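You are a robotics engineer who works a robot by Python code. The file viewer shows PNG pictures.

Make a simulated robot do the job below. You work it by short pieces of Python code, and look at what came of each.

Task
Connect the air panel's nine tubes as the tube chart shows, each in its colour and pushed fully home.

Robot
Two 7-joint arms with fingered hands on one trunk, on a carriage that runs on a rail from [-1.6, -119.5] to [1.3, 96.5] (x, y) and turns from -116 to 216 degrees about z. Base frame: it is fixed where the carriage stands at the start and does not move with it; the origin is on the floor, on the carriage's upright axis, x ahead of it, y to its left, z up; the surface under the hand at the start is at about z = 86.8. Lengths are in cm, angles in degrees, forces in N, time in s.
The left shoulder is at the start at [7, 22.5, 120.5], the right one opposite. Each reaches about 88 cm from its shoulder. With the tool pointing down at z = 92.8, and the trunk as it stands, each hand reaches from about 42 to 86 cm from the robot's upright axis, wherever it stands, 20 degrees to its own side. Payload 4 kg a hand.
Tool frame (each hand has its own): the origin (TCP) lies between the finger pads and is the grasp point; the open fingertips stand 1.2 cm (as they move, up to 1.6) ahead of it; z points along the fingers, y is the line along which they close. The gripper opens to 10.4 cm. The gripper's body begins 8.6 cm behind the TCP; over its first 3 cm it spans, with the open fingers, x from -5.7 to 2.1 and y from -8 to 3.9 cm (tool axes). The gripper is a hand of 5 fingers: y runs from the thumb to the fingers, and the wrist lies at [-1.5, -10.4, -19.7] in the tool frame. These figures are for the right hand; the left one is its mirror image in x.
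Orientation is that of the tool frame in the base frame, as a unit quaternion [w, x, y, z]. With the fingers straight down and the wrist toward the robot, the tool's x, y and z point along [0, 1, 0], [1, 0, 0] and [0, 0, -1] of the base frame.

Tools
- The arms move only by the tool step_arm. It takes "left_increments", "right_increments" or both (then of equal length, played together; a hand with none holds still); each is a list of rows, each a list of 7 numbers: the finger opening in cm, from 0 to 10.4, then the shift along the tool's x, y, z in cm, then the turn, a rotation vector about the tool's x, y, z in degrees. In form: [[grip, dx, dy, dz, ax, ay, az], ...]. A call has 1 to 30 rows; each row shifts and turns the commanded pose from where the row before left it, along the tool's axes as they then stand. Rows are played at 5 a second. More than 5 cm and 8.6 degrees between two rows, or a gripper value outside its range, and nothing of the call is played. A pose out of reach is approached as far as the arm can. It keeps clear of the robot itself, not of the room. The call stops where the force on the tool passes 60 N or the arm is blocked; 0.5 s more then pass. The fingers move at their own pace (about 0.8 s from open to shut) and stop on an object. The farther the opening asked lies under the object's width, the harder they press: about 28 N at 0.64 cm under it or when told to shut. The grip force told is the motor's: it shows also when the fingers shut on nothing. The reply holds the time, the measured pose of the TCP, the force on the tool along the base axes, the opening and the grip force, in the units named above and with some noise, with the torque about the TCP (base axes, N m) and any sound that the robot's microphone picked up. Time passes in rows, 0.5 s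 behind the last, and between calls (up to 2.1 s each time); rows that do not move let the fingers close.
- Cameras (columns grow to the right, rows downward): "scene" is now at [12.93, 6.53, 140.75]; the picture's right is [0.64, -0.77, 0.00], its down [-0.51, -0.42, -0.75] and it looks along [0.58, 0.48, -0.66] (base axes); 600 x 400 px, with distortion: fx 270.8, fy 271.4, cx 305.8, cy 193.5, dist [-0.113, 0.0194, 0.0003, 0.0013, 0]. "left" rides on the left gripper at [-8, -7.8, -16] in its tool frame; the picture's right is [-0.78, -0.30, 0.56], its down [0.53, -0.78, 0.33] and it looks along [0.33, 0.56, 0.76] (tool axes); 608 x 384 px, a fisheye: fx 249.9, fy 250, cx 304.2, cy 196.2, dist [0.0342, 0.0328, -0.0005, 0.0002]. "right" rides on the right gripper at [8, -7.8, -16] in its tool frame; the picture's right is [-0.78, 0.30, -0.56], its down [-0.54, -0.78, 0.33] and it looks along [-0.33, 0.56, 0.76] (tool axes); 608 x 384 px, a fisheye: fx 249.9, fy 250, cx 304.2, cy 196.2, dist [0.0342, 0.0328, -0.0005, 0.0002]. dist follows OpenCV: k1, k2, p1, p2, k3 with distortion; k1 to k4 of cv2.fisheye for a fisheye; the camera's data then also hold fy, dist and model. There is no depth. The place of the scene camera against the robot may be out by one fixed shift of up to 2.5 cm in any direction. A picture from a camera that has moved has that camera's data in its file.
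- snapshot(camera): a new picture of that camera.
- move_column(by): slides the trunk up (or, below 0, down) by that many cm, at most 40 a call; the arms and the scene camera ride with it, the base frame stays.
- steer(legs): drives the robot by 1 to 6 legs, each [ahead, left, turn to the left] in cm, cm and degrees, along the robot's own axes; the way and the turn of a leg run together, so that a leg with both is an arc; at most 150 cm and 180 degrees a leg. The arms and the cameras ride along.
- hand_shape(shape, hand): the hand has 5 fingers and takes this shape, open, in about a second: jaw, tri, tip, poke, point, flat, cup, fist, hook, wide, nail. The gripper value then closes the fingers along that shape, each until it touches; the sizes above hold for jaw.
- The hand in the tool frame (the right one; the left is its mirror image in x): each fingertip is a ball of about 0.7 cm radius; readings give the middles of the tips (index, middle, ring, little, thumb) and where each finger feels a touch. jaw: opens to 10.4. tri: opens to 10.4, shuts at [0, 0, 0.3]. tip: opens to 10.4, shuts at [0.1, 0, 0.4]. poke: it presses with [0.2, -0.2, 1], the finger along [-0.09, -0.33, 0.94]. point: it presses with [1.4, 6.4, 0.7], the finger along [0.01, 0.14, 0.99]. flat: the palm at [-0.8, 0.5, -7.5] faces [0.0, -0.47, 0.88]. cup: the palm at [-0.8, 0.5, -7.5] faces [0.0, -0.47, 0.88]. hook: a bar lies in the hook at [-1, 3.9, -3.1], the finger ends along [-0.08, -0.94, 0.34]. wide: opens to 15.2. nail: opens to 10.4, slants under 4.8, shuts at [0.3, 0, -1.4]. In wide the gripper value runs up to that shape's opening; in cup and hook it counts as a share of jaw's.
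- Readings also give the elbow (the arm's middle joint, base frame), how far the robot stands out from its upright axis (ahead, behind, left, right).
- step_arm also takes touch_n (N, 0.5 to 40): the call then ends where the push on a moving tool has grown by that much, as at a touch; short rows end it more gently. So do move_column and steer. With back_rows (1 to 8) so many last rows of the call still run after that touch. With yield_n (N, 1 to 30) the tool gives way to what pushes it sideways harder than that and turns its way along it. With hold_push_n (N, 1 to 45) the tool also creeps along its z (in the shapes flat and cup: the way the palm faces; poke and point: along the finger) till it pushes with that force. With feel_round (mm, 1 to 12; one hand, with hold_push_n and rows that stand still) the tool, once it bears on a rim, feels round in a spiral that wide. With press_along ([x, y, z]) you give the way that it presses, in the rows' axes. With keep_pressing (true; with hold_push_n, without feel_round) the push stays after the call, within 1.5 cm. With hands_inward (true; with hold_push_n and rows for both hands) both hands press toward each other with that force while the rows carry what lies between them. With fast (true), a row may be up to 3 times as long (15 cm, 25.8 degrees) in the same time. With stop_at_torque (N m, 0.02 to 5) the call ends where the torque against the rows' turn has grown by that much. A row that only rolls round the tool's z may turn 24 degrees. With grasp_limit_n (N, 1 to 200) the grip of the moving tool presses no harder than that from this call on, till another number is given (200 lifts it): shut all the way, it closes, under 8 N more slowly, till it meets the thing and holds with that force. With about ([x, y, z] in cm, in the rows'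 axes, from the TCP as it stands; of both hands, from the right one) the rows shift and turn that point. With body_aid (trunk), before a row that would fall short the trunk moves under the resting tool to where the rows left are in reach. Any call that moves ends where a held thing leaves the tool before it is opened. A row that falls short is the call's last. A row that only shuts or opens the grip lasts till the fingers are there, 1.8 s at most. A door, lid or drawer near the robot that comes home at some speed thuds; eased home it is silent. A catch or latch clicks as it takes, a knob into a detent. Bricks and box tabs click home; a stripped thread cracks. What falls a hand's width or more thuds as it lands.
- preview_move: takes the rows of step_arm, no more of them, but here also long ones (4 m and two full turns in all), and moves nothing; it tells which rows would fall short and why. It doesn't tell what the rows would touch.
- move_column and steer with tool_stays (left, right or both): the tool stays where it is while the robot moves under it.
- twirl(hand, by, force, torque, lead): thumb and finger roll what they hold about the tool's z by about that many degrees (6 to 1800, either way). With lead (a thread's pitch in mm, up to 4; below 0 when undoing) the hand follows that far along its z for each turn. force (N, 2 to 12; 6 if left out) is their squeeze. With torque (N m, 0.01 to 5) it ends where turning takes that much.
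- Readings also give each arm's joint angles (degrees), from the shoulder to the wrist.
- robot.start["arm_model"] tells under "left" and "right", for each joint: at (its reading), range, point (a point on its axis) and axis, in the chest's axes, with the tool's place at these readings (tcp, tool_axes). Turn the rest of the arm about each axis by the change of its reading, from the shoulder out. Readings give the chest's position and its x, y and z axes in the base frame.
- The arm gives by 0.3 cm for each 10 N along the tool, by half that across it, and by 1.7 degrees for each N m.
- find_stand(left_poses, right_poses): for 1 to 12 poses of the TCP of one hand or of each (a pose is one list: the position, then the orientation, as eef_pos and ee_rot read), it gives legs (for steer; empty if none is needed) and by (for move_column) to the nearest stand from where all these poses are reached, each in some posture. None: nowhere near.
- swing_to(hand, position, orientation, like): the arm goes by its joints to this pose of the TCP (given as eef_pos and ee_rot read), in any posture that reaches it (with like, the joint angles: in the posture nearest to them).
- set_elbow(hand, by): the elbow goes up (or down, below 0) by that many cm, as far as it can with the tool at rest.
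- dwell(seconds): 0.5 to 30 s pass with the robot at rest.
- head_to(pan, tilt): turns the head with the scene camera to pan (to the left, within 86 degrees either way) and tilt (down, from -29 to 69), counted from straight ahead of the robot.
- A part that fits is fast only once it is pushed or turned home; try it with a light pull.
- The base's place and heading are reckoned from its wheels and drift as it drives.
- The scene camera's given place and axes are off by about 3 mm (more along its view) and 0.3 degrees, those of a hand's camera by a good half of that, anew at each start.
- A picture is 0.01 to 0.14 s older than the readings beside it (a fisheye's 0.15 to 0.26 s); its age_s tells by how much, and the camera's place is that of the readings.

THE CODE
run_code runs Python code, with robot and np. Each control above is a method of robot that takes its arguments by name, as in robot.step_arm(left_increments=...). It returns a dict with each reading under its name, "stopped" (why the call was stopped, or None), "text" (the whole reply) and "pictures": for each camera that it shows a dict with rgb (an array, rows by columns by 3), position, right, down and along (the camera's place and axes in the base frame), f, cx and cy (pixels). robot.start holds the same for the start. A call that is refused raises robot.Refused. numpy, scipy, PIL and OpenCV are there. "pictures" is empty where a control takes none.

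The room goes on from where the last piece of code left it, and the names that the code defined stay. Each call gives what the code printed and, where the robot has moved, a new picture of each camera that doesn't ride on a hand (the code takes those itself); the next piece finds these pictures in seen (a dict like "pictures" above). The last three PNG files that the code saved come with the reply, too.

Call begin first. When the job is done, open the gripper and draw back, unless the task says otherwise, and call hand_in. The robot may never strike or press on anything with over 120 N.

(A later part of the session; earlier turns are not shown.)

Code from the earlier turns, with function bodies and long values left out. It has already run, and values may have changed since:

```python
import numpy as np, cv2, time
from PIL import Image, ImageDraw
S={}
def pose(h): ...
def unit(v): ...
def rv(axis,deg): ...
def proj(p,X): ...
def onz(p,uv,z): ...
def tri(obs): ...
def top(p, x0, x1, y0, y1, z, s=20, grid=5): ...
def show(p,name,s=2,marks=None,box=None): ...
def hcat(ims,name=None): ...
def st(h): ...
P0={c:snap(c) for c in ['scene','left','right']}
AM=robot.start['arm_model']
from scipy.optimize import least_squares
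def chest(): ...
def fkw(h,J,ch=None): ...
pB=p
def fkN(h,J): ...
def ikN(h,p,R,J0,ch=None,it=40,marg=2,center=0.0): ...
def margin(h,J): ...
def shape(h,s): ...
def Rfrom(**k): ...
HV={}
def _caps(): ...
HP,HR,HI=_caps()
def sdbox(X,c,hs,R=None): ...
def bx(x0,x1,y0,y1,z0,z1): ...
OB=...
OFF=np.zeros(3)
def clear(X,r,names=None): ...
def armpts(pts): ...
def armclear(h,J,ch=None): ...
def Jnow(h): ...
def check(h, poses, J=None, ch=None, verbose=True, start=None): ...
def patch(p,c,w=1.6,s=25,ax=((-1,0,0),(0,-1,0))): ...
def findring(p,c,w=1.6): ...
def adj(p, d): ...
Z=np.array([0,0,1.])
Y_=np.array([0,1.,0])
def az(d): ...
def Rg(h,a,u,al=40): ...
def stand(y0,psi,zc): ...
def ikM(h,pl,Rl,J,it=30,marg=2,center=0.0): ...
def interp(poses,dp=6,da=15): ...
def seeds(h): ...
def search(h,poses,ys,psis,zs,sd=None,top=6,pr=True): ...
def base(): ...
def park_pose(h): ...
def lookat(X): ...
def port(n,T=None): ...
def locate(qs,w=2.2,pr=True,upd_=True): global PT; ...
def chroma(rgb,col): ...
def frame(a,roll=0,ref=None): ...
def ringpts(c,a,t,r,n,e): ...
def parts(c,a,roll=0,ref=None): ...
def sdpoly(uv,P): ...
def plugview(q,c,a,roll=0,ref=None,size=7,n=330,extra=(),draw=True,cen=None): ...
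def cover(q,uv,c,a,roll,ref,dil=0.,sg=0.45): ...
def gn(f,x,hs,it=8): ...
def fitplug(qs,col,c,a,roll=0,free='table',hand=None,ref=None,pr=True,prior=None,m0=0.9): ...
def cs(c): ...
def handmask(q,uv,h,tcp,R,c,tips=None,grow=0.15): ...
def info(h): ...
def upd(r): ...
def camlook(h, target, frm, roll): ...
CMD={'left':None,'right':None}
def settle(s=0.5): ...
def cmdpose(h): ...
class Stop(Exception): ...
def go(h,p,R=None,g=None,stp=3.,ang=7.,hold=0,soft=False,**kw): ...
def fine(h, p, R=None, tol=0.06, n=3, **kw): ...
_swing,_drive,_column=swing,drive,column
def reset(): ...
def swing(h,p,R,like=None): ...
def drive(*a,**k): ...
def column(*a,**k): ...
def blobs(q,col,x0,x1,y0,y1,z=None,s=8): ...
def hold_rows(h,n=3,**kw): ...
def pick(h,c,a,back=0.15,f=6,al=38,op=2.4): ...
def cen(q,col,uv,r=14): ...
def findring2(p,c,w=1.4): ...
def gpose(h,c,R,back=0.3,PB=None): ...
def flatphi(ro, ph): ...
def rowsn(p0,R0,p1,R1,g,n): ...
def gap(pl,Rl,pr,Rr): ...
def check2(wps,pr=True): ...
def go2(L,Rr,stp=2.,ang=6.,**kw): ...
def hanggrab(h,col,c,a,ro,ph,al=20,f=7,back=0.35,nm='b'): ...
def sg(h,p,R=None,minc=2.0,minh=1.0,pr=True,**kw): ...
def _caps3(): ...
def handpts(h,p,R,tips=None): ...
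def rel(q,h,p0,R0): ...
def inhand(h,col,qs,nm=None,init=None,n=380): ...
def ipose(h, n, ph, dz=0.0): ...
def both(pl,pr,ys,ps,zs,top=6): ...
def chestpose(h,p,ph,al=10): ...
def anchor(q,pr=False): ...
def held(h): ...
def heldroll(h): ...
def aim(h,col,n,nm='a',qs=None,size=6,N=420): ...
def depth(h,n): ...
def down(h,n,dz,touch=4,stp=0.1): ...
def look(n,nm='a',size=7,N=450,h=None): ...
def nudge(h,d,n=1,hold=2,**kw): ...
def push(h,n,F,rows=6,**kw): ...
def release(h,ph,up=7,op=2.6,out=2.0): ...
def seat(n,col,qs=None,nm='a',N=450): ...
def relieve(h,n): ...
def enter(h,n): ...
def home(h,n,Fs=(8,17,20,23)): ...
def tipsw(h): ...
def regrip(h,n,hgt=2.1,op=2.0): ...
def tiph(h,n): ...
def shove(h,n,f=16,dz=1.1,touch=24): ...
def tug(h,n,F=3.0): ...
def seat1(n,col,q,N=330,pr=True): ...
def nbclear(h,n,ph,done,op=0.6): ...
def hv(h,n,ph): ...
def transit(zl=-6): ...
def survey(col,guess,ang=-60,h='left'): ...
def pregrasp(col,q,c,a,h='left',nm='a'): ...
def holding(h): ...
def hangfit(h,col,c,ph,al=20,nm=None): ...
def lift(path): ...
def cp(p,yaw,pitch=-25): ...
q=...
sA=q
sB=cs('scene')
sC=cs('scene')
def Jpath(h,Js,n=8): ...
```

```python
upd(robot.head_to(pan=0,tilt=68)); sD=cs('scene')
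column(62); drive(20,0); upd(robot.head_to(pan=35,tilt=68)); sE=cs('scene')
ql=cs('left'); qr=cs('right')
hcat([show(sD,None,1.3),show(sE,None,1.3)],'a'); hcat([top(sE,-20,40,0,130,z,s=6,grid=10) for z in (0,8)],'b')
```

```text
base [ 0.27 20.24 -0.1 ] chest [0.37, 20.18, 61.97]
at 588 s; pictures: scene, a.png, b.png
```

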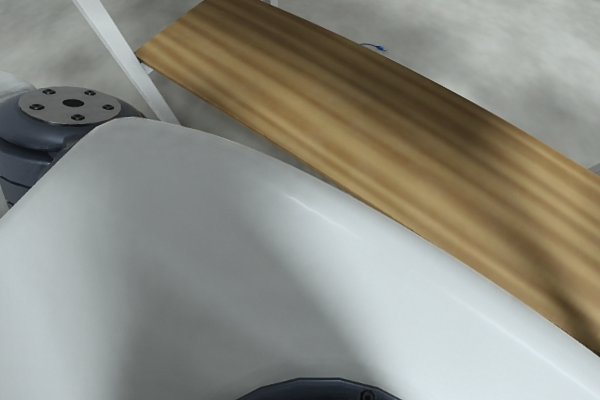

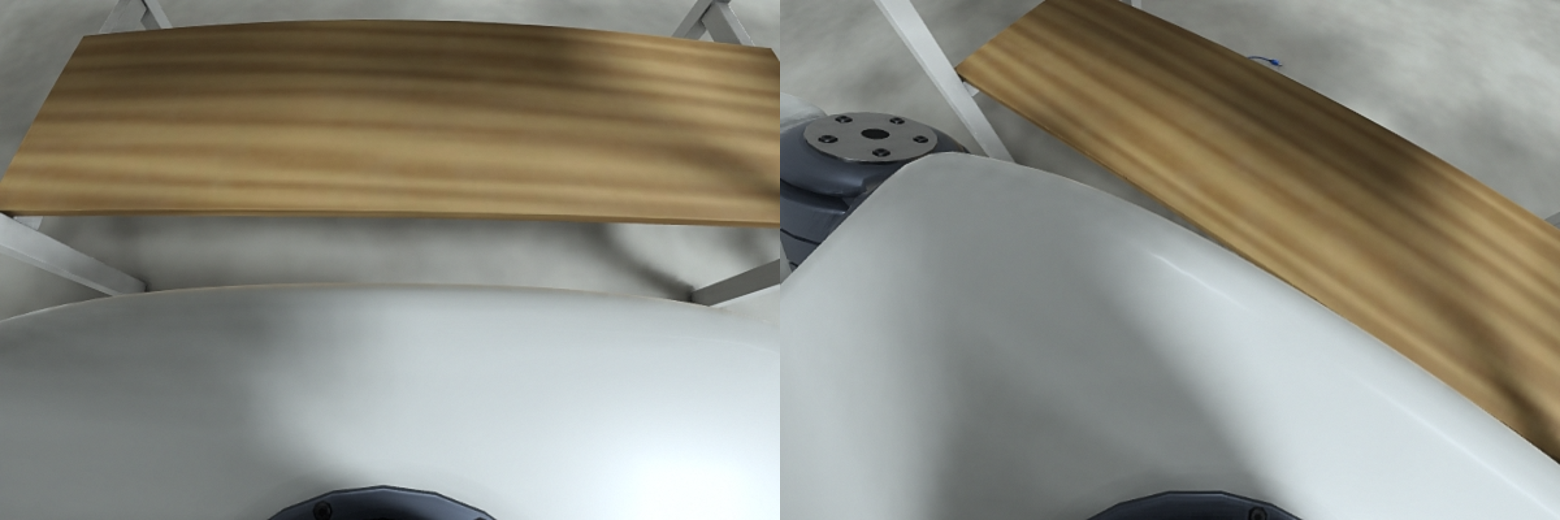

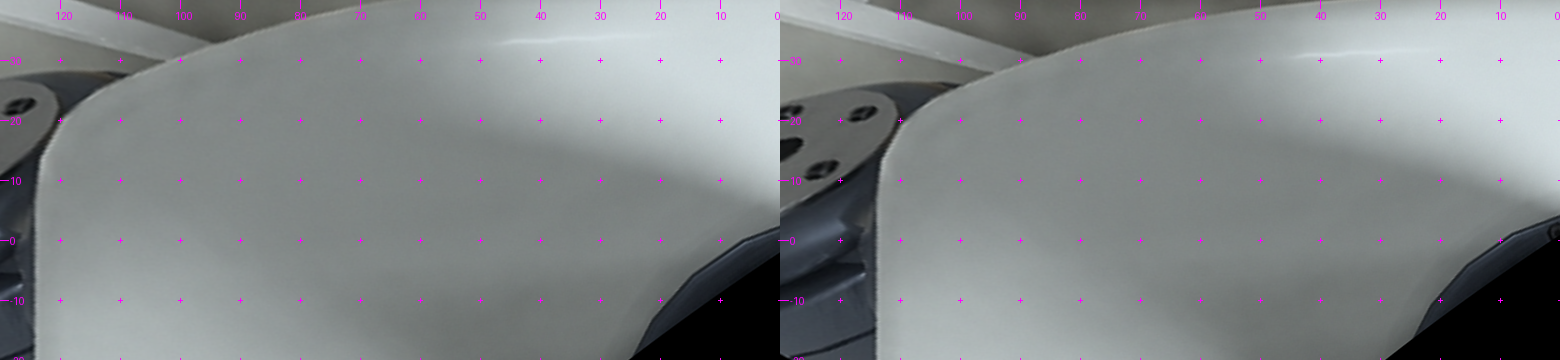

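```python
for z in (0,5,10,15,20): print(z,onz(sB,[(303,337.5),(181,399),(42,373),(15,379),(585,384)],z))
hcat([top(P0['left'],-25,30,20,120,z,s=7,grid=10) for z in (0,8)],'a')
```

```text
0 [[ 28.97  53.5    0.  ]
 [ 15.27  80.19   0.  ]
 [ 17.7  116.35   0.  ]
 [ 16.08 122.57   0.  ]
 [ 15.6  -12.58   0.  ]]
5 [[ 27.98  53.46   5.  ]
 [ 15.25  78.24   5.  ]
 [ 17.51 111.82   5.  ]
 [ 16.   117.6    5.  ]
 [ 15.56  -7.92   5.  ]]
10 [[ 26.98  53.41  10.  ]
 [ 15.23  76.29  10.  ]
 [ 17.32 107.29  10.  ]
 [ 15.92 112.62  10.  ]
 [ 15.52  -3.26  10.  ]]
15 [[ 25.99  53.36  15.  ]
 [ 15.21  74.34  15.  ]
 [ 17.12 102.75  15.  ]
 [ 15.85 107.65  15.  ]
 [ 15.48   1.41  15.  ]]
20 [[ 24.99  53.31  20.  ]
 [ 15.19  72.38  20.  ]
 [ 16.93  98.22  20.  ]
 [ 15.77 102.67  20.  ]
 [ 15.43   6.07  20.  ]]
at 588 s; pictures: a.png
```

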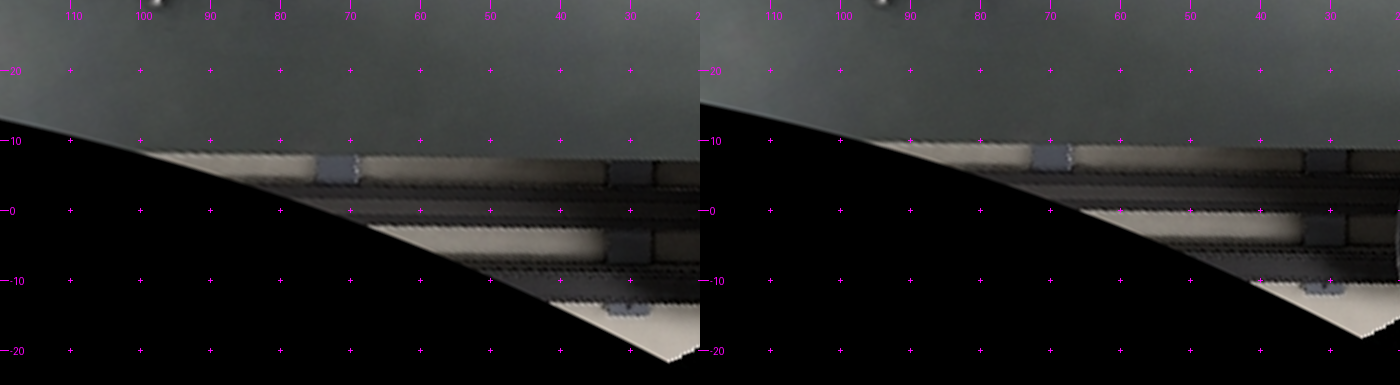

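```python
lib16=r'''
OB['rail']=bx(-14,18,-150,125,0,8)
def clearN(h,J,ch=None,tips=None):
    c,C=ch or chest(); J=np.array(J,float).reshape(-1,7); p,R,pts,_=fkN(h,J); t=np.linspace(0,1,7)[None,:,None]
    A=np.concatenate([pts[:,1:2]+(pts[:,3:4]-pts[:,1:2])*t,pts[:,3:4]+(pts[:,5:6]-pts[:,3:4])*t],1); r=np.r_[np.full(7,6.5),np.linspace(6,5,7)]
    sel=np.r_[np.arange(0,len(HR),4),np.where(HI>=18)[0],np.where(HI==2)[0][-1],np.where(HI==13)[0][-1]]
    Hh=np.einsum('nij,kj->nki',R,handpts(h,np.zeros(3),np.eye(3),tips)[sel])+p[:,None]
    L=np.concatenate([A,Hh],1); rr=np.r_[r,HR[sel]]; W=L@C.T+c
    d=np.full(W.shape[:2],99.)
    for k,(cc,hs,Rb) in OB.items(): d=np.minimum(d,sdbox(W-OFF,cc,hs,Rb)-rr)
    rad=np.linalg.norm(L[...,:2],axis=2)
    d=np.minimum(d,np.hypot(np.maximum(rad-23,0),np.maximum(W[...,2]-28,0))-rr)
    body=sdbox(L,np.array([0,0,-20.]),np.array([13,15,55.]))-rr; body[:,:5]=99
    d=np.minimum(d,body)
    return d[:,:14].min(1),d[:,14:].min(1)
def free(h,a,b,m,ch=None):
    n=max(2,int(np.abs(a-b).max()/2.5)+1); ca,chh=clearN(h,np.linspace(a,b,n),ch); return min(ca.min(),chh.min())>m
def rrt(h,goal,m=3.5,ch=None,start=None,N=3000,seed=0):
    rs=np.random.RandomState(seed); rg=np.array(AM[h]['range']); s=Jnow(h) if start is None else start; goal=np.array(goal,float)
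    W=np.array([1,1,.7,.7,.3,.3,.2]); T=[([s],[-1]),([goal],[-1])]; path=None
    if free(h,s,goal,m,ch): return [s,goal]
    for it in range(N):
        x=rs.uniform(rg[:,0]+8,rg[:,1]-8) if it%3==0 else np.clip(s+(goal-s)*rs.rand()+rs.randn(7)*35,rg[:,0]+8,rg[:,1]-8)
        A,B=T[it%2],T[1-it%2]; i=np.argmin(np.linalg.norm((np.array(A[0])-x)*W,axis=1)); d=x-A[0][i]; x=A[0][i]+d*min(1,25/np.linalg.norm(d*W))
        if not free(h,A[0][i],x,m,ch): continue
        A[0].append(x); A[1].append(i); j=np.argmin(np.linalg.norm((np.array(B[0])-x)*W,axis=1))
        if free(h,x,B[0][j],m,ch):
            def tr(T_,k):
                o=[]
                while k>=0: o.append(T_[0][k]); k=T_[1][k]
                return o
            path=tr(A,len(A[0])-1)[::-1]+tr(B,j)
            if it%2: path=path[::-1]
            break
    if path is None: return None
    for k in range(150):
        if len(path)<3: break
        i,j=sorted(rs.choice(len(path)-1,2,replace=False)); a=path[i]+(path[i+1]-path[i])*rs.rand(); b=path[j]+(path[j+1]-path[j])*rs.rand()
        if free(h,a,b,m,ch): path=path[:i+1]+[a,b]+path[j+1:]
    i=0
    while i<len(path)-2:
        if free(h,path[i],path[i+2],m,ch): path.pop(i+1)
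        else: i+=1
    return path
def runJ(h,path,mx=22,m=1.5):
    for a,b in zip(path[:-1],path[1:]):
        n=int(np.ceil((np.abs(b-a)*[1,1,1,1,.6,.6,.5]).max()/mx))
        for t in np.arange(1,n+1)/n:
            J=a+(b-a)*t; p,R,_=fkw(h,J)
            if not free(h,Jnow(h),J,m): raise Stop('not free from '+str(Jnow(h))+' to '+str(J))
            r=_swing(h,p,R,J); CMD[h]=None
            if r['stopped']: raise Stop(r['stopped'])
            e=np.abs(Jnow(h)-J).max()
            if e>8: print('  posture off by',round(e),Jnow(h),J)
    settle(); print('  now',Jnow(h),pose(h)[0],[np.round(x,1) for x in clearN(h,Jnow(h))])
def bestJ(h,p,R,ch=None,N=150,top=3,pr=True,near=None):
    rg=np.array(AM[h]['range']); rs=np.random.RandomState(1)
    J0=rg[:,0]+np.ptp(rg,axis=1)*rs.uniform(.1,.9,(N,7)) if near is None else np.clip(near+rs.randn(N,7)*20,rg[:,0]+5,rg[:,1]-5)
    J,e,_=ikN(h,p,R,J0,ch,it=40,marg=5); J=J[e<0.15]
    if not len(J): return []
    ca,chh=clearN(h,J,ch); sc=np.minimum(ca,6)+0.05*np.minimum(margin(h,J),30); o=np.argsort(-sc)
    if pr:
        for i in o[:top]: print('   ',np.round(J[i]),'arm %.1f hand %.1f marg %.0f'%(ca[i],chh[i],margin(h,J[i])))
    return [(J[i],ca[i],chh[i]) for i in o]
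'''
open('lib16.py','w').write(lib16); exec(lib16)
for frm in ([30,56,22],[34,60,20]):
  for roll in (-90,-45,0,45):
    p_,R_=camlook('left',[85,62,0],frm,roll); print(frm,roll,np.round(p_),np.round(R_[:,2],2)); o=bestJ('left',p_,R_,top=2)
```

```text
[30, 56, 22] -90 [43. 58.  8.] [ 0.89 -0.31 -0.34]
    [ 11.  55. -80.  86. 126.  67.  43.] arm 3.1 hand 3.1 marg 38
    [  9.  55. -77.  86. 125.  65.  42.] arm 3.1 hand 3.1 marg 39
[30, 56, 22] -45 [44. 64. 11.] [ 0.77 -0.2  -0.6 ]
    [-26.  20.  10.  86.  39.  14.  29.] arm 5.0 hand 5.0 marg 40
    [-26.  21.   9.  86.  42.  15.  26.] arm 5.0 hand 5.0 marg 40
[30, 56, 22] 0 [46. 66. 16.] [ 0.7   0.08 -0.71]
    [ -24.   18.   21.   94.  133.  -14. -111.] arm 4.4 hand 3.7 marg 31
    [-24.  59. -22.  94.  90.  38. -32.] arm 4.4 hand 3.7 marg 42
[30, 56, 22] 45 [48. 63. 21.] [ 0.71  0.36 -0.6 ]
    [  55.   78. -116.  105.  -68.  -54.  106.] arm -1.1 hand -2.4 marg 31
    [ 35.  79. -94. 105. -70. -50. 105.] arm -1.1 hand -2.4 marg 39
[34, 60, 20] -90 [48. 61.  6.] [ 0.87 -0.37 -0.33]
    [ 17.  53. -83.  74. 122.  57.  52.] arm 4.7 hand 2.7 marg 42
    [ 12.  52. -75.  74. 119.  54.  50.] arm 4.7 hand 2.7 marg 45
[34, 60, 20] -45 [48. 67.  9.] [ 0.76 -0.26 -0.6 ]
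    [ -9.  48. -33.  71.  83.  38.  20.] arm 6.2 hand 6.2 marg 57
    [ -7.  50. -38.  71.  87.  41.  19.] arm 6.2 hand 6.2 marg 59
[34, 60, 20] 0 [51. 69. 14.] [ 0.71  0.02 -0.71]
    [-12.  18.  26.  78. -59.  27.  75.] arm 4.0 hand 3.9 marg 41
    [-12.  20.  24.  78. -55.  25.  73.] arm 4.0 hand 3.9 marg 43
[34, 60, 20] 45 [53. 66. 19.] [ 0.74  0.31 -0.6 ]
    [ -17.   55.  -12.   91. -124.  -13.  134.] arm -2.8 hand -2.9 marg 38
    [ -14.   60.  -20.   91. -109.  -19.  124.] arm -2.8 hand -2.9 marg 48
at 588 s; pictures: none, as the robot has not moved
```

```python
p_,R_=camlook('left',[85,62,0],[34,60,20],-45); o=bestJ('left',p_,R_,top=1,near=np.array([-9,48,-33,71,83,38,20.]))
path=rrt('left',o[0][0],m=4); print(np.round(path))
upd(robot.head_to(pan=45,tilt=50))
runJ('left',path); ql=cs('left'); show(ql,'a'); top(ql,45,120,30,95,0.3,s=10,grid=5).save('b.png')
```

```text
[  0.  55. -52.  71.  95.  47.  19.] arm 6.2 hand 6.2 marg 66
[[  52.  126.  -95.   69.   53.  -24.   84.]
 [  32.  110. -105.   83.   68.   10.   67.]
 [  21.   98. -104.   88.   77.   29.   55.]
 [   9.   75.  -78.   80.   87.   40.   36.]
 [   0.   55.  -52.   71.   95.   47.   19.]]
  posture off by 8 [ 22.8  86.4 -99.4  84.   82.7  34.8  45.6] [ 14.87  86.45 -91.09  83.99  82.26  34.21  45.61]
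  now [  1.9  55.4 -55.3  71.1  96.3  48.1  19.5] [48.42 66.72  8.74] [array([6.2]), array([6.2])]
at 598 s; pictures: scene, a.png, b.png
```

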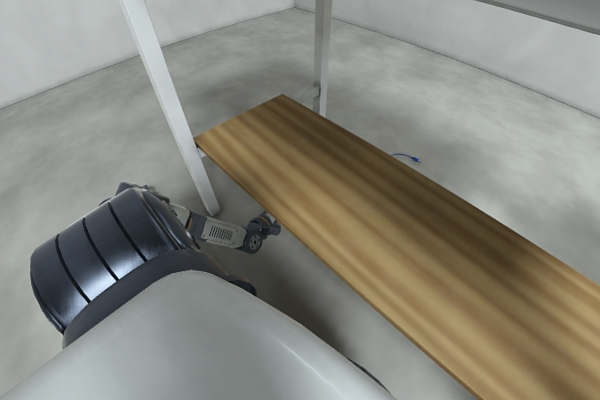

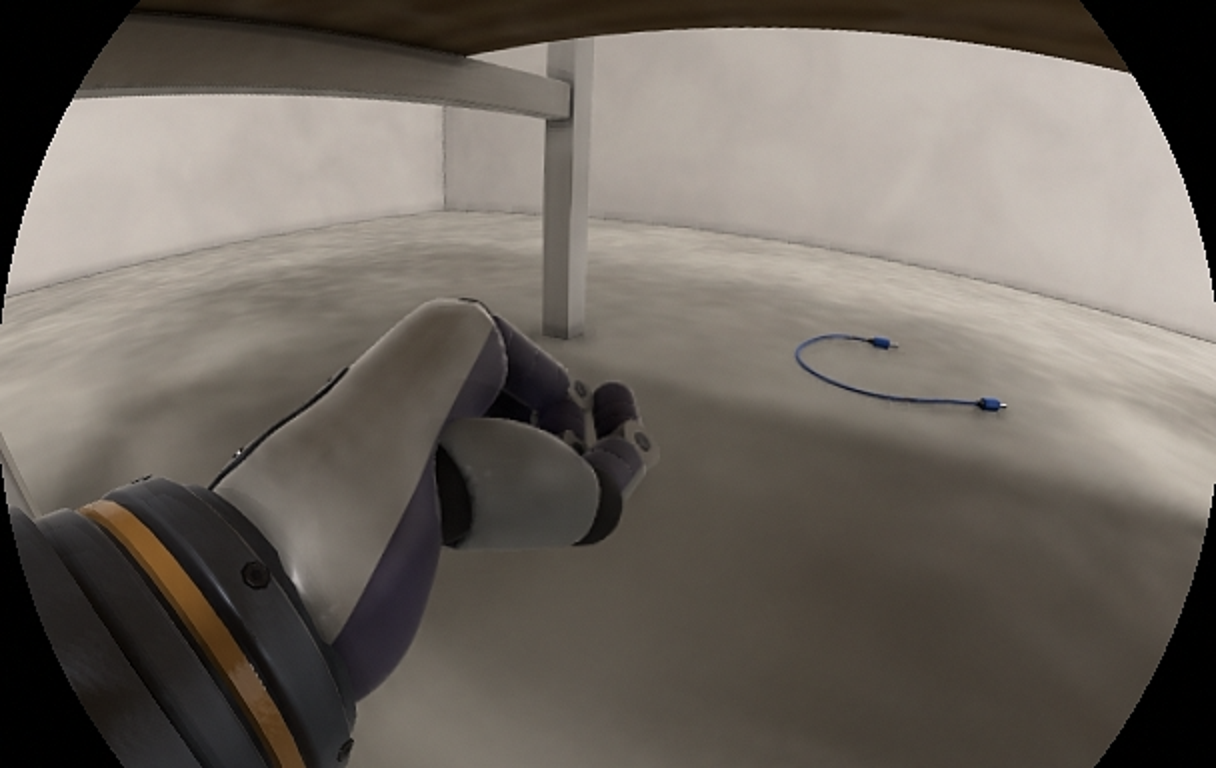

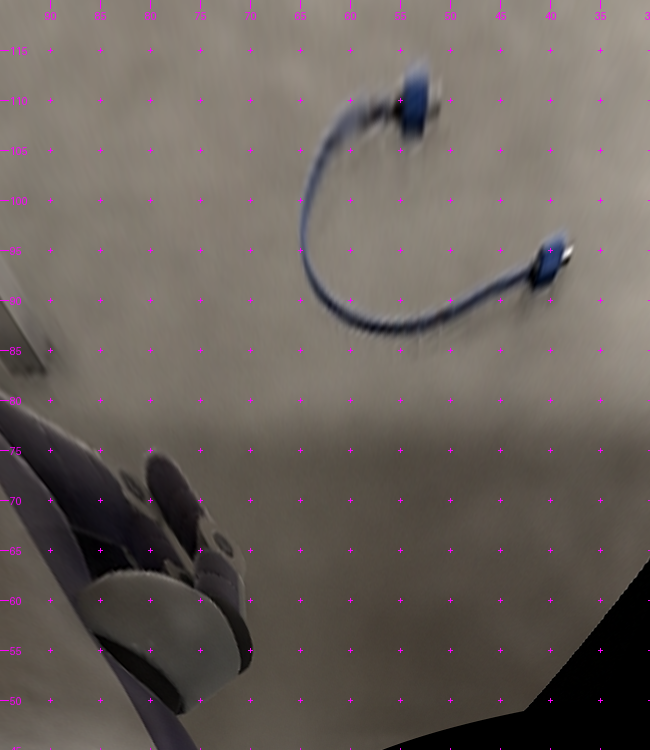

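```python
def overlay(q,h,J,ch,r=(4.5,4.5),s=2):
    p,R,pts=fkw(h,np.array(J,float),ch); im=show(q,None,s); d=ImageDraw.Draw(im)
    for a,b,rr in ((pts[1],pts[3],r[0]),(pts[3],pts[5],r[1])):
        for sgn in(-1,0,1):
            L=[]
            for t in np.linspace(0,1,12):
                X=a+(b-a)*t; n=unit(np.cross(b-a,X-q['position']))
                if (X-q['position'])@q['along']>0.5*np.linalg.norm(X-q['position']): L.append(tuple(proj(q,X+sgn*rr*n)*s))
            if len(L)>1: d.line(L,fill=(255,0,0) if sgn else (0,255,0))
    for X in pts[[3,4,5]]:
        u,v=proj(q,X)*s; d.ellipse([u-4,v-4,u+4,v+4],outline=(0,0,255))
    return im
c0=(np.array([0.03,-0.01,128.48]),np.eye(3))
overlay(HV['y away'],'left',[-2.5,114.1,26.8,133.2,101.6,-23.7,131.4],c0).crop((0,200,800,700)).save('a.png')
overlay(pB if False else HV['y toward'],'left',[-38.5,128.5,32.6,97.6,39.5,84.3,10.5],c0).crop((0,100,800,700)).save('b.png')
W0=np.array([1.5,-10.4,-19.7]); SH={}
for shp in ('flat','cup','point','hook'):
    shape('left',shp); T=np.array(S['left_fingertips']); SH[shp]=T; print(shp,T.tolist(),np.linalg.norm(T-W0,axis=1))
p,R,pts=fkw('left',Jnow('left')); print(np.linalg.norm(pts[3]-pts[1]),np.linalg.norm(pts[5]-pts[3]),R.T@(pts[5]-p))
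```

```text
flat [[-1.15, 9.44, -2.24], [1.02, 9.92, -1.09], [3.22, 8.83, -1.53], [5.62, 6.78, -2.91], [-4.38, 5.52, -4.74]] [26.56 27.56 26.51 24.37 22.62]
cup [[-1.91, 9.78, -2.66], [0.99, 10.92, -2.43], [3.76, 10.1, -2.83], [6.26, 7.44, -3.55], [-5.12, 4.2, -3.52]] [26.63 27.44 26.64 24.53 22.78]
point [[-1.36, 6.36, -0.07], [0.9, -0.76, -5.5], [2.51, -1.05, -5.93], [3.76, -1.01, -6.18], [-1.86, 3.25, -2.69]] [25.97 17.17 16.67 16.62 22.07]
hook [[-0.78, 3.61, -1.41], [1.15, 3.91, -0.81], [2.89, 3.23, -1.4], [4.83, 2.5, -2.85], [-4.83, 4.84, -4.36]] [23.15 23.7  22.86 21.48 22.53]
34.06028512373499 32.06724712249652 [  1.5  -10.45 -19.73]
at 603 s; pictures: scene, a.png, b.png
```

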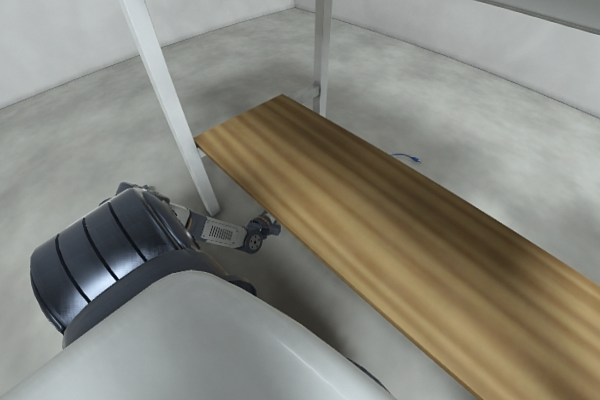

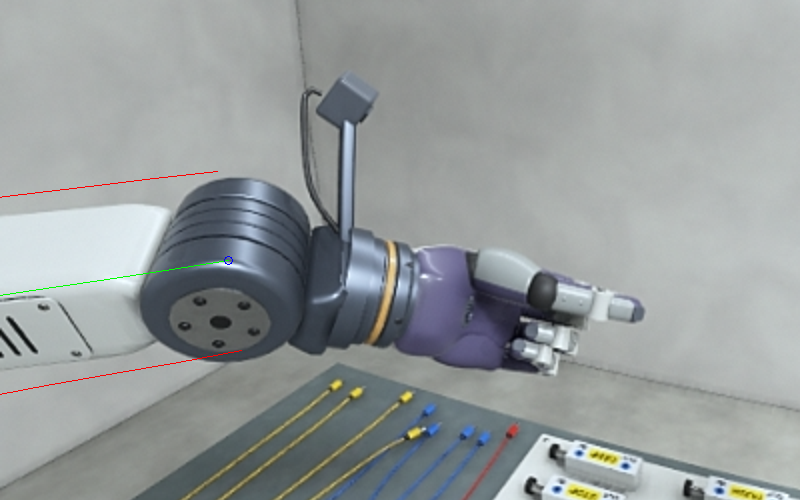

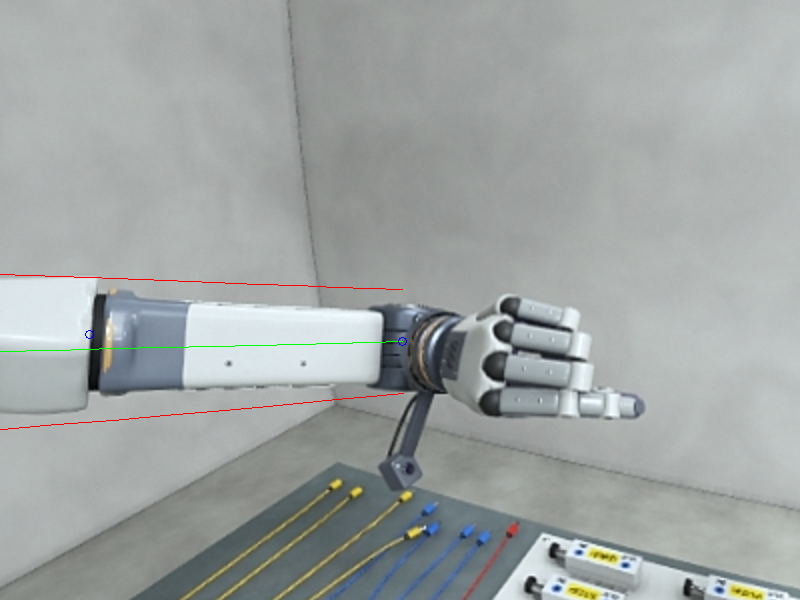

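```python
from scipy.optimize import minimize
shape('left','fist')
OB['shelf']=bx(31.3,66.9,-29,95,29.5,32)
def armS(pts):
    t=np.linspace(0,1,8)[:,None]; t2=np.linspace(0,1,4)[:,None]; t3=np.linspace(0,1,16)[:,None]
    return np.r_[pts[1]+(pts[3]-pts[1])*t,pts[3]+(pts[4]-pts[3])*t2,pts[4]+(pts[5]-pts[4])*t3,pts[5:6]],np.r_[np.full(8,6),np.full(4,5.3),np.full(16,4.3),4.8]
def flatpts(p,R,shp='flat'):
    T=SH[shp]; M=np.array([(-1.2,3,-8),(1,3.1,-8.1),(3,2.7,-8),(4.6,2.1,-8.1),(-.7,-2.5,-9.5)])
    P=np.concatenate([np.linspace(m,t,5) for m,t in zip(M,T)]); r=np.full(len(P),.8); k=HI>=14
    return np.r_[P,HP[k]]@R.T+p,np.r_[r,HR[k]]
def evalp(J,y0,psi,zc):
    ch=stand(y0,psi,zc); p,R,pts=fkw('left',J,ch); A,r=armS(pts); Hh,hr=flatpts(p,R)
    ca=min((sdbox(A,*OB[k])-r).min() for k in('shelf','table')); chd=(sdbox(Hh,*OB['shelf'])-hr).min()
    return p,R,pts,ca,chd,p+R@SH['flat'][1],(Hh[:,2]-hr).min()
rg=np.array(AM['left']['range'])
def reachopt(x,J0,y0,psi,zc,yt=55):
    def f(J):
        p,R,pts,ca,chd,tip,low=evalp(J,y0,psi,zc); palm=R@np.array([0,-.47,.88]); T=SH['flat']@R.T+p
        return np.r_[3*(tip-[x,yt,0.9]),2*max(0,4-ca),2*max(0,4-chd),2*palm[1],max(0,palm[0]+0.3)*3,2*(T[0,2]-T[2,2])/4,0.003*(J-J0),0.1*np.maximum(0,15-np.minimum(J-rg[:,0],rg[:,1]-J))]
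    s=least_squares(f,np.clip(J0,rg[:,0]+3,rg[:,1]-3),bounds=(rg[:,0]+2,rg[:,1]-2),max_nfev=80); return s.x
J0=np.array([30,75,-100,35,90,-20,0.])
for psi,zc in ((-72,51),(-72,56),(-72,61),(-60,51),(-50,51)):
    y0=55-(rv(Z,psi)@[7,22.5,0])[1]
    best=None
    for j5,j7 in((90,0),(0,0),(-90,0),(0,90),(0,-90)):
        J=reachopt(89.5,np.array([30,75,-100,35,j5,-20,j7]),y0,psi,zc); e=evalp(J,y0,psi,zc); sc=e[3]-3*np.linalg.norm(e[5]-[89.5,55,.9])
        if best is None or sc>best[0]: best=(sc,J,e)
    _,J,e=best; print(psi,zc,round(y0,1),np.round(J),'tip',e[5],'arm clr %.1f'%e[3],'elbow',np.round(e[2][3]),'wrist',np.round(e[2][5]),'palm',e[1]@[0,-.47,.88])
```

```text
-72 51 54.7 [  68.   78. -136.   37.  150.  -51.    9.] tip [89.45 55.    1.12] arm clr 3.3 elbow [58. 58. 47.] wrist [84. 55. 28.] palm [-0.9   0.04 -0.44]
-72 56 54.7 [  56.   73. -135.   35.  -16.   42. -159.] tip [89.4  55.    1.27] arm clr 3.1 elbow [57. 57. 48.] wrist [82. 54. 28.] palm [-0.83 -0.24 -0.49]
-72 61 54.7 [  44.   66. -134.   28.  -11.   35.  158.] tip [89.21 55.    1.75] arm clr 2.3 elbow [56. 55. 49.] wrist [80. 55. 28.] palm [-0.71  0.48 -0.51]
-60 51 49.8 [  79.   67. -144.   38.  -33.   49. -156.] tip [89.41 55.    1.29] arm clr 2.9 elbow [57. 59. 47.] wrist [83. 54. 28.] palm [-0.87 -0.18 -0.46]
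-50 51 45.9 [  78.   56. -145.   32.  146.  -52.   10.] tip [89.33 54.99  1.6 ] arm clr 2.0 elbow [56. 58. 45.] wrist [83. 55. 28.] palm [-0.88  0.02 -0.47]
at 605 s; pictures: scene
```

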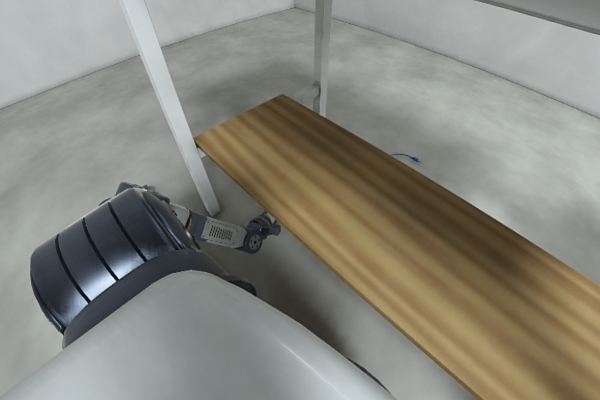

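```python
lib17=r'''
def clearN(h,J,ch=None,tips=None):
    c,C=ch or chest(); J=np.array(J,float).reshape(-1,7); p,R,pts,_=fkN(h,J); t=lambda n:np.linspace(0,1,n)[None,:,None]
    seg=lambda i,j,n:pts[:,i:i+1]+(pts[:,j:j+1]-pts[:,i:i+1])*t(n)
    A=np.concatenate([seg(1,3,7),seg(3,4,3),seg(4,5,11),pts[:,5:6]],1); r=np.r_[np.full(7,6.2),np.full(3,5.3),np.full(11,4.3),4.8]; na=len(r)
    shp=S[h+'_shape']
    if shp in('flat','cup'):
        P,hr=flatpts(np.zeros(3),np.eye(3),shp); P=P*([1,1,1] if h=='left' else [-1,1,1])
    else:
        sel=np.r_[np.arange(0,len(HR),4),np.where(HI>=18)[0],np.where(HI==2)[0][-1],np.where(HI==13)[0][-1]]
        P=handpts(h,np.zeros(3),np.eye(3),tips)[sel]; hr=HR[sel]
    L=np.concatenate([A,np.einsum('nij,kj->nki',R,P)+p[:,None]],1); rr=np.r_[r,hr]; W=L@C.T+c
    d=np.full(W.shape[:2],99.)
    for k,(cc,hs,Rb) in OB.items(): d=np.minimum(d,sdbox(W-OFF,cc,hs,Rb)-rr)
    rad=np.linalg.norm(L[...,:2],axis=2)
    d=np.minimum(d,np.hypot(np.maximum(rad-23,0),np.maximum(W[...,2]-28,0))-rr)
    body=sdbox(L,np.array([0,0,-20.]),np.array([13,15,55.]))-rr; body[:,:5]=99
    d=np.minimum(d,body)
    return d[:,:na].min(1),d[:,na:].min(1)
def basecheck(stands,JL=None,JR=None):
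    JL=Jnow('left') if JL is None else JL; JR=Jnow('right') if JR is None else JR; m=99
    for a,b in zip(stands[:-1],stands[1:]):
        o=np.array([[*[v[0] for v in clearN('left',JL,stand(*s))],*[v[0] for v in clearN('right',JR,stand(*s))]] for s in np.linspace(a,b,19)]).min(0); print('  ',a,b,o); m=min(m,o.min())
    return m
'''
open('lib17.py','w').write(lib17); exec(lib17)
FS=stand(54.7,-72,51)
Jf=reachopt(89.5,np.array([68,78,-136,37,150,-51,9.]),54.7,-72,51); pf,Rf,_=fkw('left',Jf,FS); print(pf,Rf[:,2],Rf[:,1])
Jc=np.array([55,112,-110,85,130,-20,10.]); p,R,pts=fkw('left',Jc,FS); print(p,pts[3],pts[5],R[:,2])
basecheck([(20,0,62),(20,-72,62),(54.7,-72,62),(54.7,-72,51)],Jc)
path=rrt('left',Jc,m=4); print(np.round(path))
```

```text
[80.76 54.06  6.04] [-0.59  0.03 -0.81] [ 0.81 -0.   -0.59]
[73.81 57.75 11.84] [52.04 73.89 56.75] [71.5  64.5  33.05] [-0.36 -0.15 -0.92]
   (20, 0, 62) (20, -72, 62) [-0.55 -3.84 15.03  7.92]
   (20, -72, 62) (54.7, -72, 62) [ 3.05  5.48 25.11 50.9 ]
   (54.7, -72, 62) (54.7, -72, 51) [-0.07 -0.25 16.21 39.9 ]
Traceback (most recent call last):
  File "code99", line 32, in <module>
    path=rrt('left',Jc,m=4); print(np.round(path))
                                   ~~~~~~~~^^^^^^
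TypeError: loop of ufunc does not support argument 0 of type NoneType which has no callable rint method
at 605 s; pictures: none, as the robot has not moved
```

```python
Rc=rv(Y_,-55)@Rf
o=bestJ('left',[84,52,44],Rc,FS,near=np.array([60,100,-100,80,110,-30,10.]),top=4)
Jc=o[0][0]
m=basecheck([(20,0,62),(5,0,62),(5,-72,62),(54.7,-72,62),(54.7,-72,51)],Jc)
m=basecheck([(20,0,62),(5,0,62)])
```

```text
[103. 117. -82. 103.  42. -78.  53.] arm 10.0 hand 12.7 marg 30
    [105. 117. -83. 103.  41. -79.  53.] arm 9.6 hand 12.7 marg 30
    [106. 117. -83. 103.  41. -79.  52.] arm 9.4 hand 12.7 marg 30
    [116. 116. -89. 103.  38. -82.  49.] arm 7.0 hand 12.7 marg 31
   (20, 0, 62) (5, 0, 62) [ 2.19 -3.05 14.94  7.92]
   (5, 0, 62) (5, -72, 62) [ 1.93  1.65 14.94  8.12]
   (5, -72, 62) (54.7, -72, 62) [ 1.93  1.65 25.11 50.9 ]
   (54.7, -72, 62) (54.7, -72, 51) [ 1.93  1.65 16.21 39.9 ]
   (20, 0, 62) (5, 0, 62) [ 6.31  6.13 14.94  7.92]
at 605 s; pictures: none, as the robot has not moved
```

```python
Jm=np.array([32,110,-105,83,68,10,67.])
path=rrt('left',Jm,m=3.5); print(np.round(path)); runJ('left',path)
m=basecheck([(20,0,62),(-8,0,62),(-8,0,52)]); assert m>3
drive(-8,0); column(52)
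path=rrt('left',Jc,m=4); print(np.round(path))
m=basecheck([(-8,0,52),(-8,-72,52),(54.7,-72,52),(54.7,-72,51)],Jc)
```

```text
[[   2.   55.  -55.   71.   96.   48.   20.]
 [   0.   90.  -85.   78.   71.   41.   44.]
 [   2.   94.  -89.   79.   69.   39.   48.]
 [  11.  100.  -95.   80.   68.   30.   54.]
 [  32.  110. -105.   83.   68.   10.   67.]]
  posture off by 9 [ -7.2  94.5 -80.7  79.1  70.4  40.1  46.5] [  1.81  94.39 -88.63  78.89  68.63  39.19  47.52]
  now [  28.5  110.3 -102.4   83.4   70.    10.5   66.1] [17.29 96.56 23.02] [array([13.6]), array([7.])]
   (20, 0, 62) (-8, 0, 62) [13.65  6.71 13.82  7.99]
   (-8, 0, 62) (-8, 0, 52) [16.61  6.83 13.9   8.36]
base [-0.3  -7.89  0.1 ] chest [-0.18, -7.74, 61.57]
[[  29.  110. -102.   83.   70.   10.   66.]
 [  47.  120.  -91.  100.   65.  -27.   60.]
 [  60.  126.  -83.  110.   62.  -51.   56.]
 [  69.  127.  -80.  114.   62.  -57.   56.]
 [ 103.  117.  -82.  103.   42.  -78.   53.]]
   (-8, 0, 52) (-8, -72, 52) [11.04 11.65 13.9   8.38]
   (-8, -72, 52) (54.7, -72, 52) [11.04 11.65 17.21 41.11]
   (54.7, -72, 52) (54.7, -72, 51) [10.05 11.65 16.23 40.11]
at 617 s; pictures: scene
```

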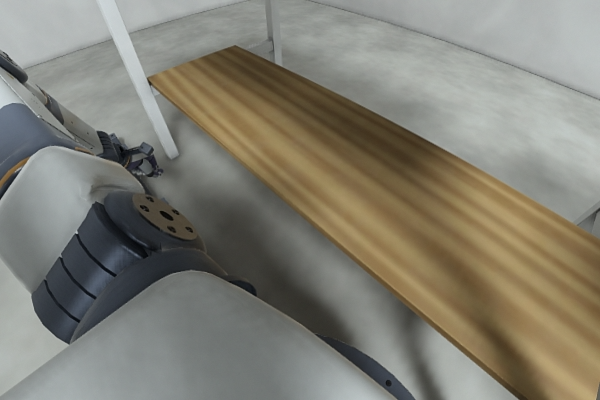

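```python
runJ('left',path)
m=basecheck([(-8,0,52),(-8,-72,52),(54.7,-72,52),(54.7,-72,51)]); assert m>4
upd(robot.head_to(pan=70,tilt=35))
drive(-7.9,-72); assert not S['stopped']
drive(54.7,-72); column(50.8); print(S['trunk travel left (down, up)'],clearN('left',Jnow('left'))); st('left')
ql=cs('left'); show(ql,'a',1.5)
```

```text
now [ 97.9 117.3 -80.3 103.1  42.9 -76.1  55.4] [27.63 70.72 44.63] [array([12.5]), array([12.2])]
   (-8, 0, 52) (-8, -72, 52) [11.04 12.06 13.9   8.36]
   (-8, -72, 52) (54.7, -72, 52) [11.04 12.06 17.21 41.07]
   (54.7, -72, 52) (54.7, -72, 51) [11.23 12.06 16.23 40.07]
base [  0.06  -8.14 -71.  ] chest [-0.13, -7.75, 51.91]
base [  0.97  55.38 -72.6 ] chest [0.69, 55.5, 52.02]
[-0.4, 93.6] (array([11.11]), array([13.08]))
left t 635.6 pos [84.06, 52.15, 43.47] q [0.108, 0.7, 0.695, 0.126] F [0.3, 0.6, -0.3] w 9.56 gf 0.0 J [97.9, 117.3, -80.1, 103.1, 43.2, -75.9, 55.6] stop None
at 636 s; pictures: scene, a.png
```

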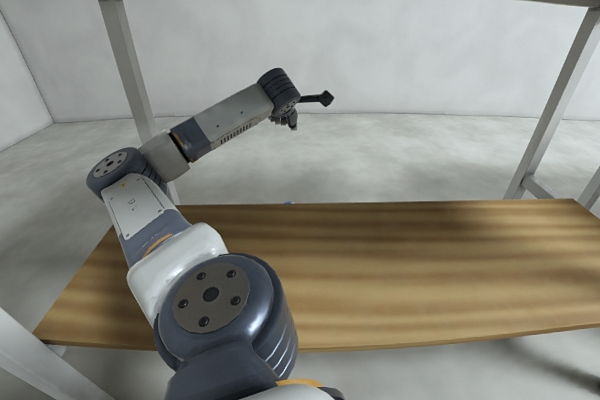

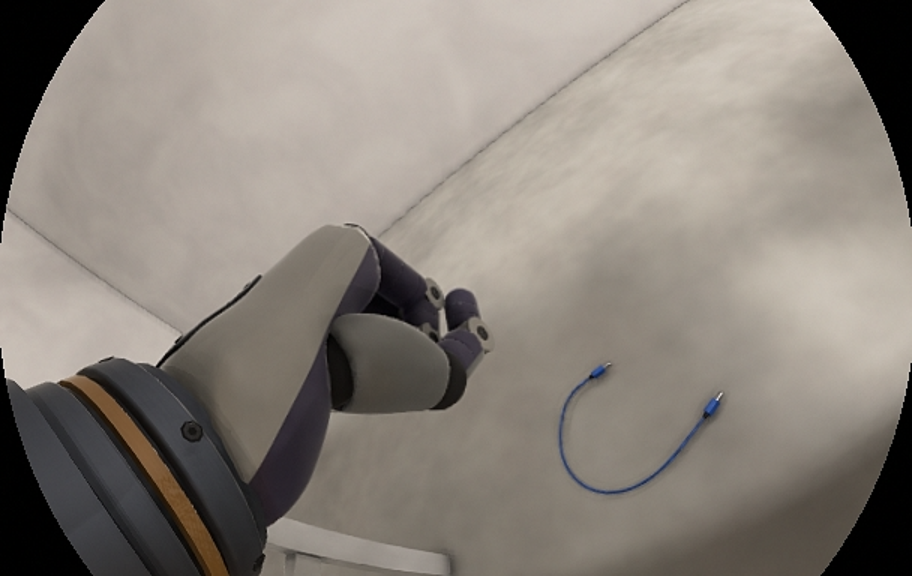

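```python
top(ql,70,120,30,75,0.2,s=14,grid=5).save('a.png')
s2=cs('scene'); print('shelf edge',onz(s2,[(200,204),(290,202),(400,200)],31.8))
shape('left','flat'); SH['flat']=np.array(S['left_fingertips'])
def evalp(J,*a):
    p,R,pts=fkw('left',J); A,r=armS(pts); Hh,hr=flatpts(p,R)
    ca=min((sdbox(A,*OB[k])-r).min() for k in('shelf','table')); chd=(sdbox(Hh,*OB['shelf'])-hr).min()
    return p,R,pts,ca,chd,p+R@SH['flat'][1],(Hh[:,2]-hr).min()
def reachopt(x,z,J0,yt=55,cl=4,pitch=None):
    def f(J):
        p,R,pts,ca,chd,tip,low=evalp(J); palm=R@np.array([0,-.47,.88]); T=SH['flat']@R.T+p
        return np.r_[3*(tip-[x,yt,z]),2*max(0,cl-ca),2*max(0,4-chd),3*palm[1],max(0,palm[0]+0.3)*3,2*(T[0,2]-T[2,2])/4,0.004*(J-J0),0.1*np.maximum(0,18-np.minimum(J-rg[:,0],rg[:,1]-J))]
    return least_squares(f,np.clip(J0,rg[:,0]+3,rg[:,1]-3),bounds=(rg[:,0]+2,rg[:,1]-2),max_nfev=80).x
J=Jf.copy(); DR={}
for x,z in ((89.5,8),(89.5,1.0),(85,1),(80,1),(75,1),(70,1),(65,1),(60,1)):
    J=reachopt(x,z,J,cl=4 if z<2 else 7); e=evalp(J); DR[(x,z)]=J; print(x,z,np.round(J),'tip',e[5],'clr %.1f %.1f low %.1f'%(e[3],e[4],e[6]),'wrist',np.round(e[2][5]),'palm',e[1]@[0,-.47,.88])
```

```text
shelf edge [[67.18 74.66 31.8 ]
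 [67.12 52.03 31.8 ]
 [66.76 24.13 31.8 ]]
89.5 8 [  76.   80. -129.   30.  138.  -72.   12.] tip [89.5 55.   8. ] clr 7.6 15.8 low 7.2 wrist [87. 55. 36.] palm [-0.95  0.   -0.3 ]
89.5 1.0 [  67.   79. -133.   37.  147.  -53.   11.] tip [89.46 55.    1.2 ] clr 3.4 12.2 low 0.4 wrist [84. 55. 28.] palm [-0.91  0.02 -0.41]
85 1 [  69.   82. -131.   41.  146.  -61.   12.] tip [85.   55.    1.09] clr 3.7 11.7 low 0.3 wrist [84. 56. 29.] palm [-0.96  0.   -0.27]
80 1 [  69.   81. -131.   41.  147.  -70.   12.] tip [80.02 55.    1.12] clr 3.6 11.6 low 0.3 wrist [83. 55. 29.] palm [-0.99  0.01 -0.1 ]
75 1 [  72.   82. -134.   45.  148.  -76.   12.] tip [75.07 55.    1.24] clr 3.1 10.6 low 0.4 wrist [82. 55. 28.] palm [-1.    0.02  0.05]
70 1 [  75.   83. -135.   51.  147.  -80.   16.] tip [70.19 55.    1.44] clr 2.2 9.2 low 0.6 wrist [81. 54. 27.] palm [-0.98  0.    0.17]
65 1 [  73.   83. -136.   53.  148.  -85.   10.] tip [65.42 55.    1.65] clr 1.0 8.4 low 0.8 wrist [80. 54. 25.] palm [-0.94  0.11  0.31]
60 1 [  70.   82. -136.   56.  150.  -88.    0.] tip [60.73 55.    1.82] clr -0.5 7.0 low 1.0 wrist [78. 54. 24.] palm [-0.87  0.27  0.42]
at 636 s; pictures: scene, a.png
```

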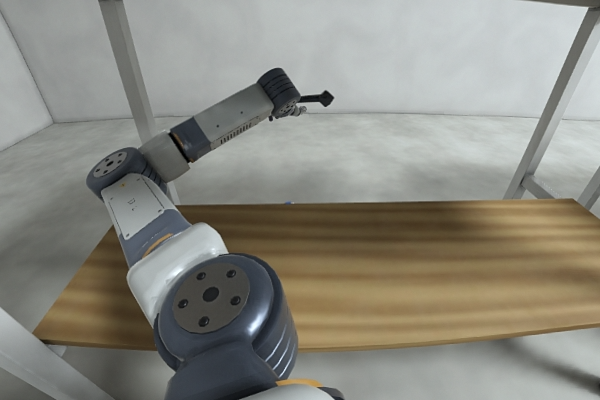

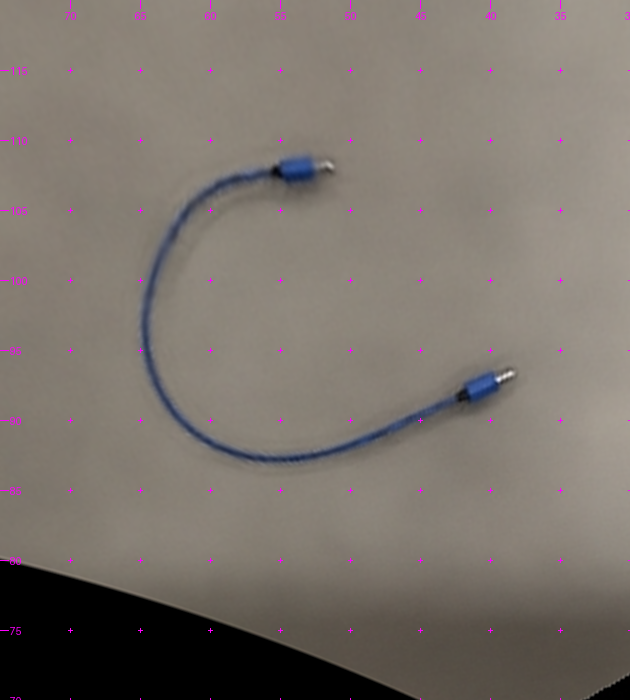

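```python
OB['shelf']=bx(31.3,67.1,-29,95,29.5,32)
J=reachopt(89.8,8,DR[(89.5,8)],yt=56,cl=7)
path=rrt('left',J,m=4); print(np.round(path)); runJ('left',path)
e=evalp(Jnow('left')); print(e[5],e[3]); p,R=pose('left'); print('tips',np.array(S['left_fingertips'])@R.T+p, 'elbow',S['left_elbow'],e[2][3])
ql=cs('left'); show(ql,'a',1.5); s2=cs('scene'); show(s2,'b',3,box=(150,80,450,300))
```

```text
[[  98.  117.  -80.  103.   43.  -76.   56.]
 [  76.   81. -129.   30.  138.  -72.   11.]]
  posture off by 10 [  69.3   81.4 -118.6   29.   134.   -72.9   11.5] [  75.71   80.97 -129.     29.66  138.05  -71.74   11.22]
  now [  69.3   81.4 -118.6   29.   133.9  -72.9   11.5] [81.23 54.72 14.1 ] [array([7.3]), array([7.3])]
[89.85 56.07  8.07] 7.345336721744736
tips [[89.9  53.72  9.15]
 [90.16 56.04  8.16]
 [89.85 58.21  9.17]
 [89.2  60.36 11.6 ]
 [88.57 50.73 13.5 ]] elbow [58.06, 60.2, 47.37] [57.95 59.96 47.57]
at 643 s; pictures: scene, a.png, b.png
```

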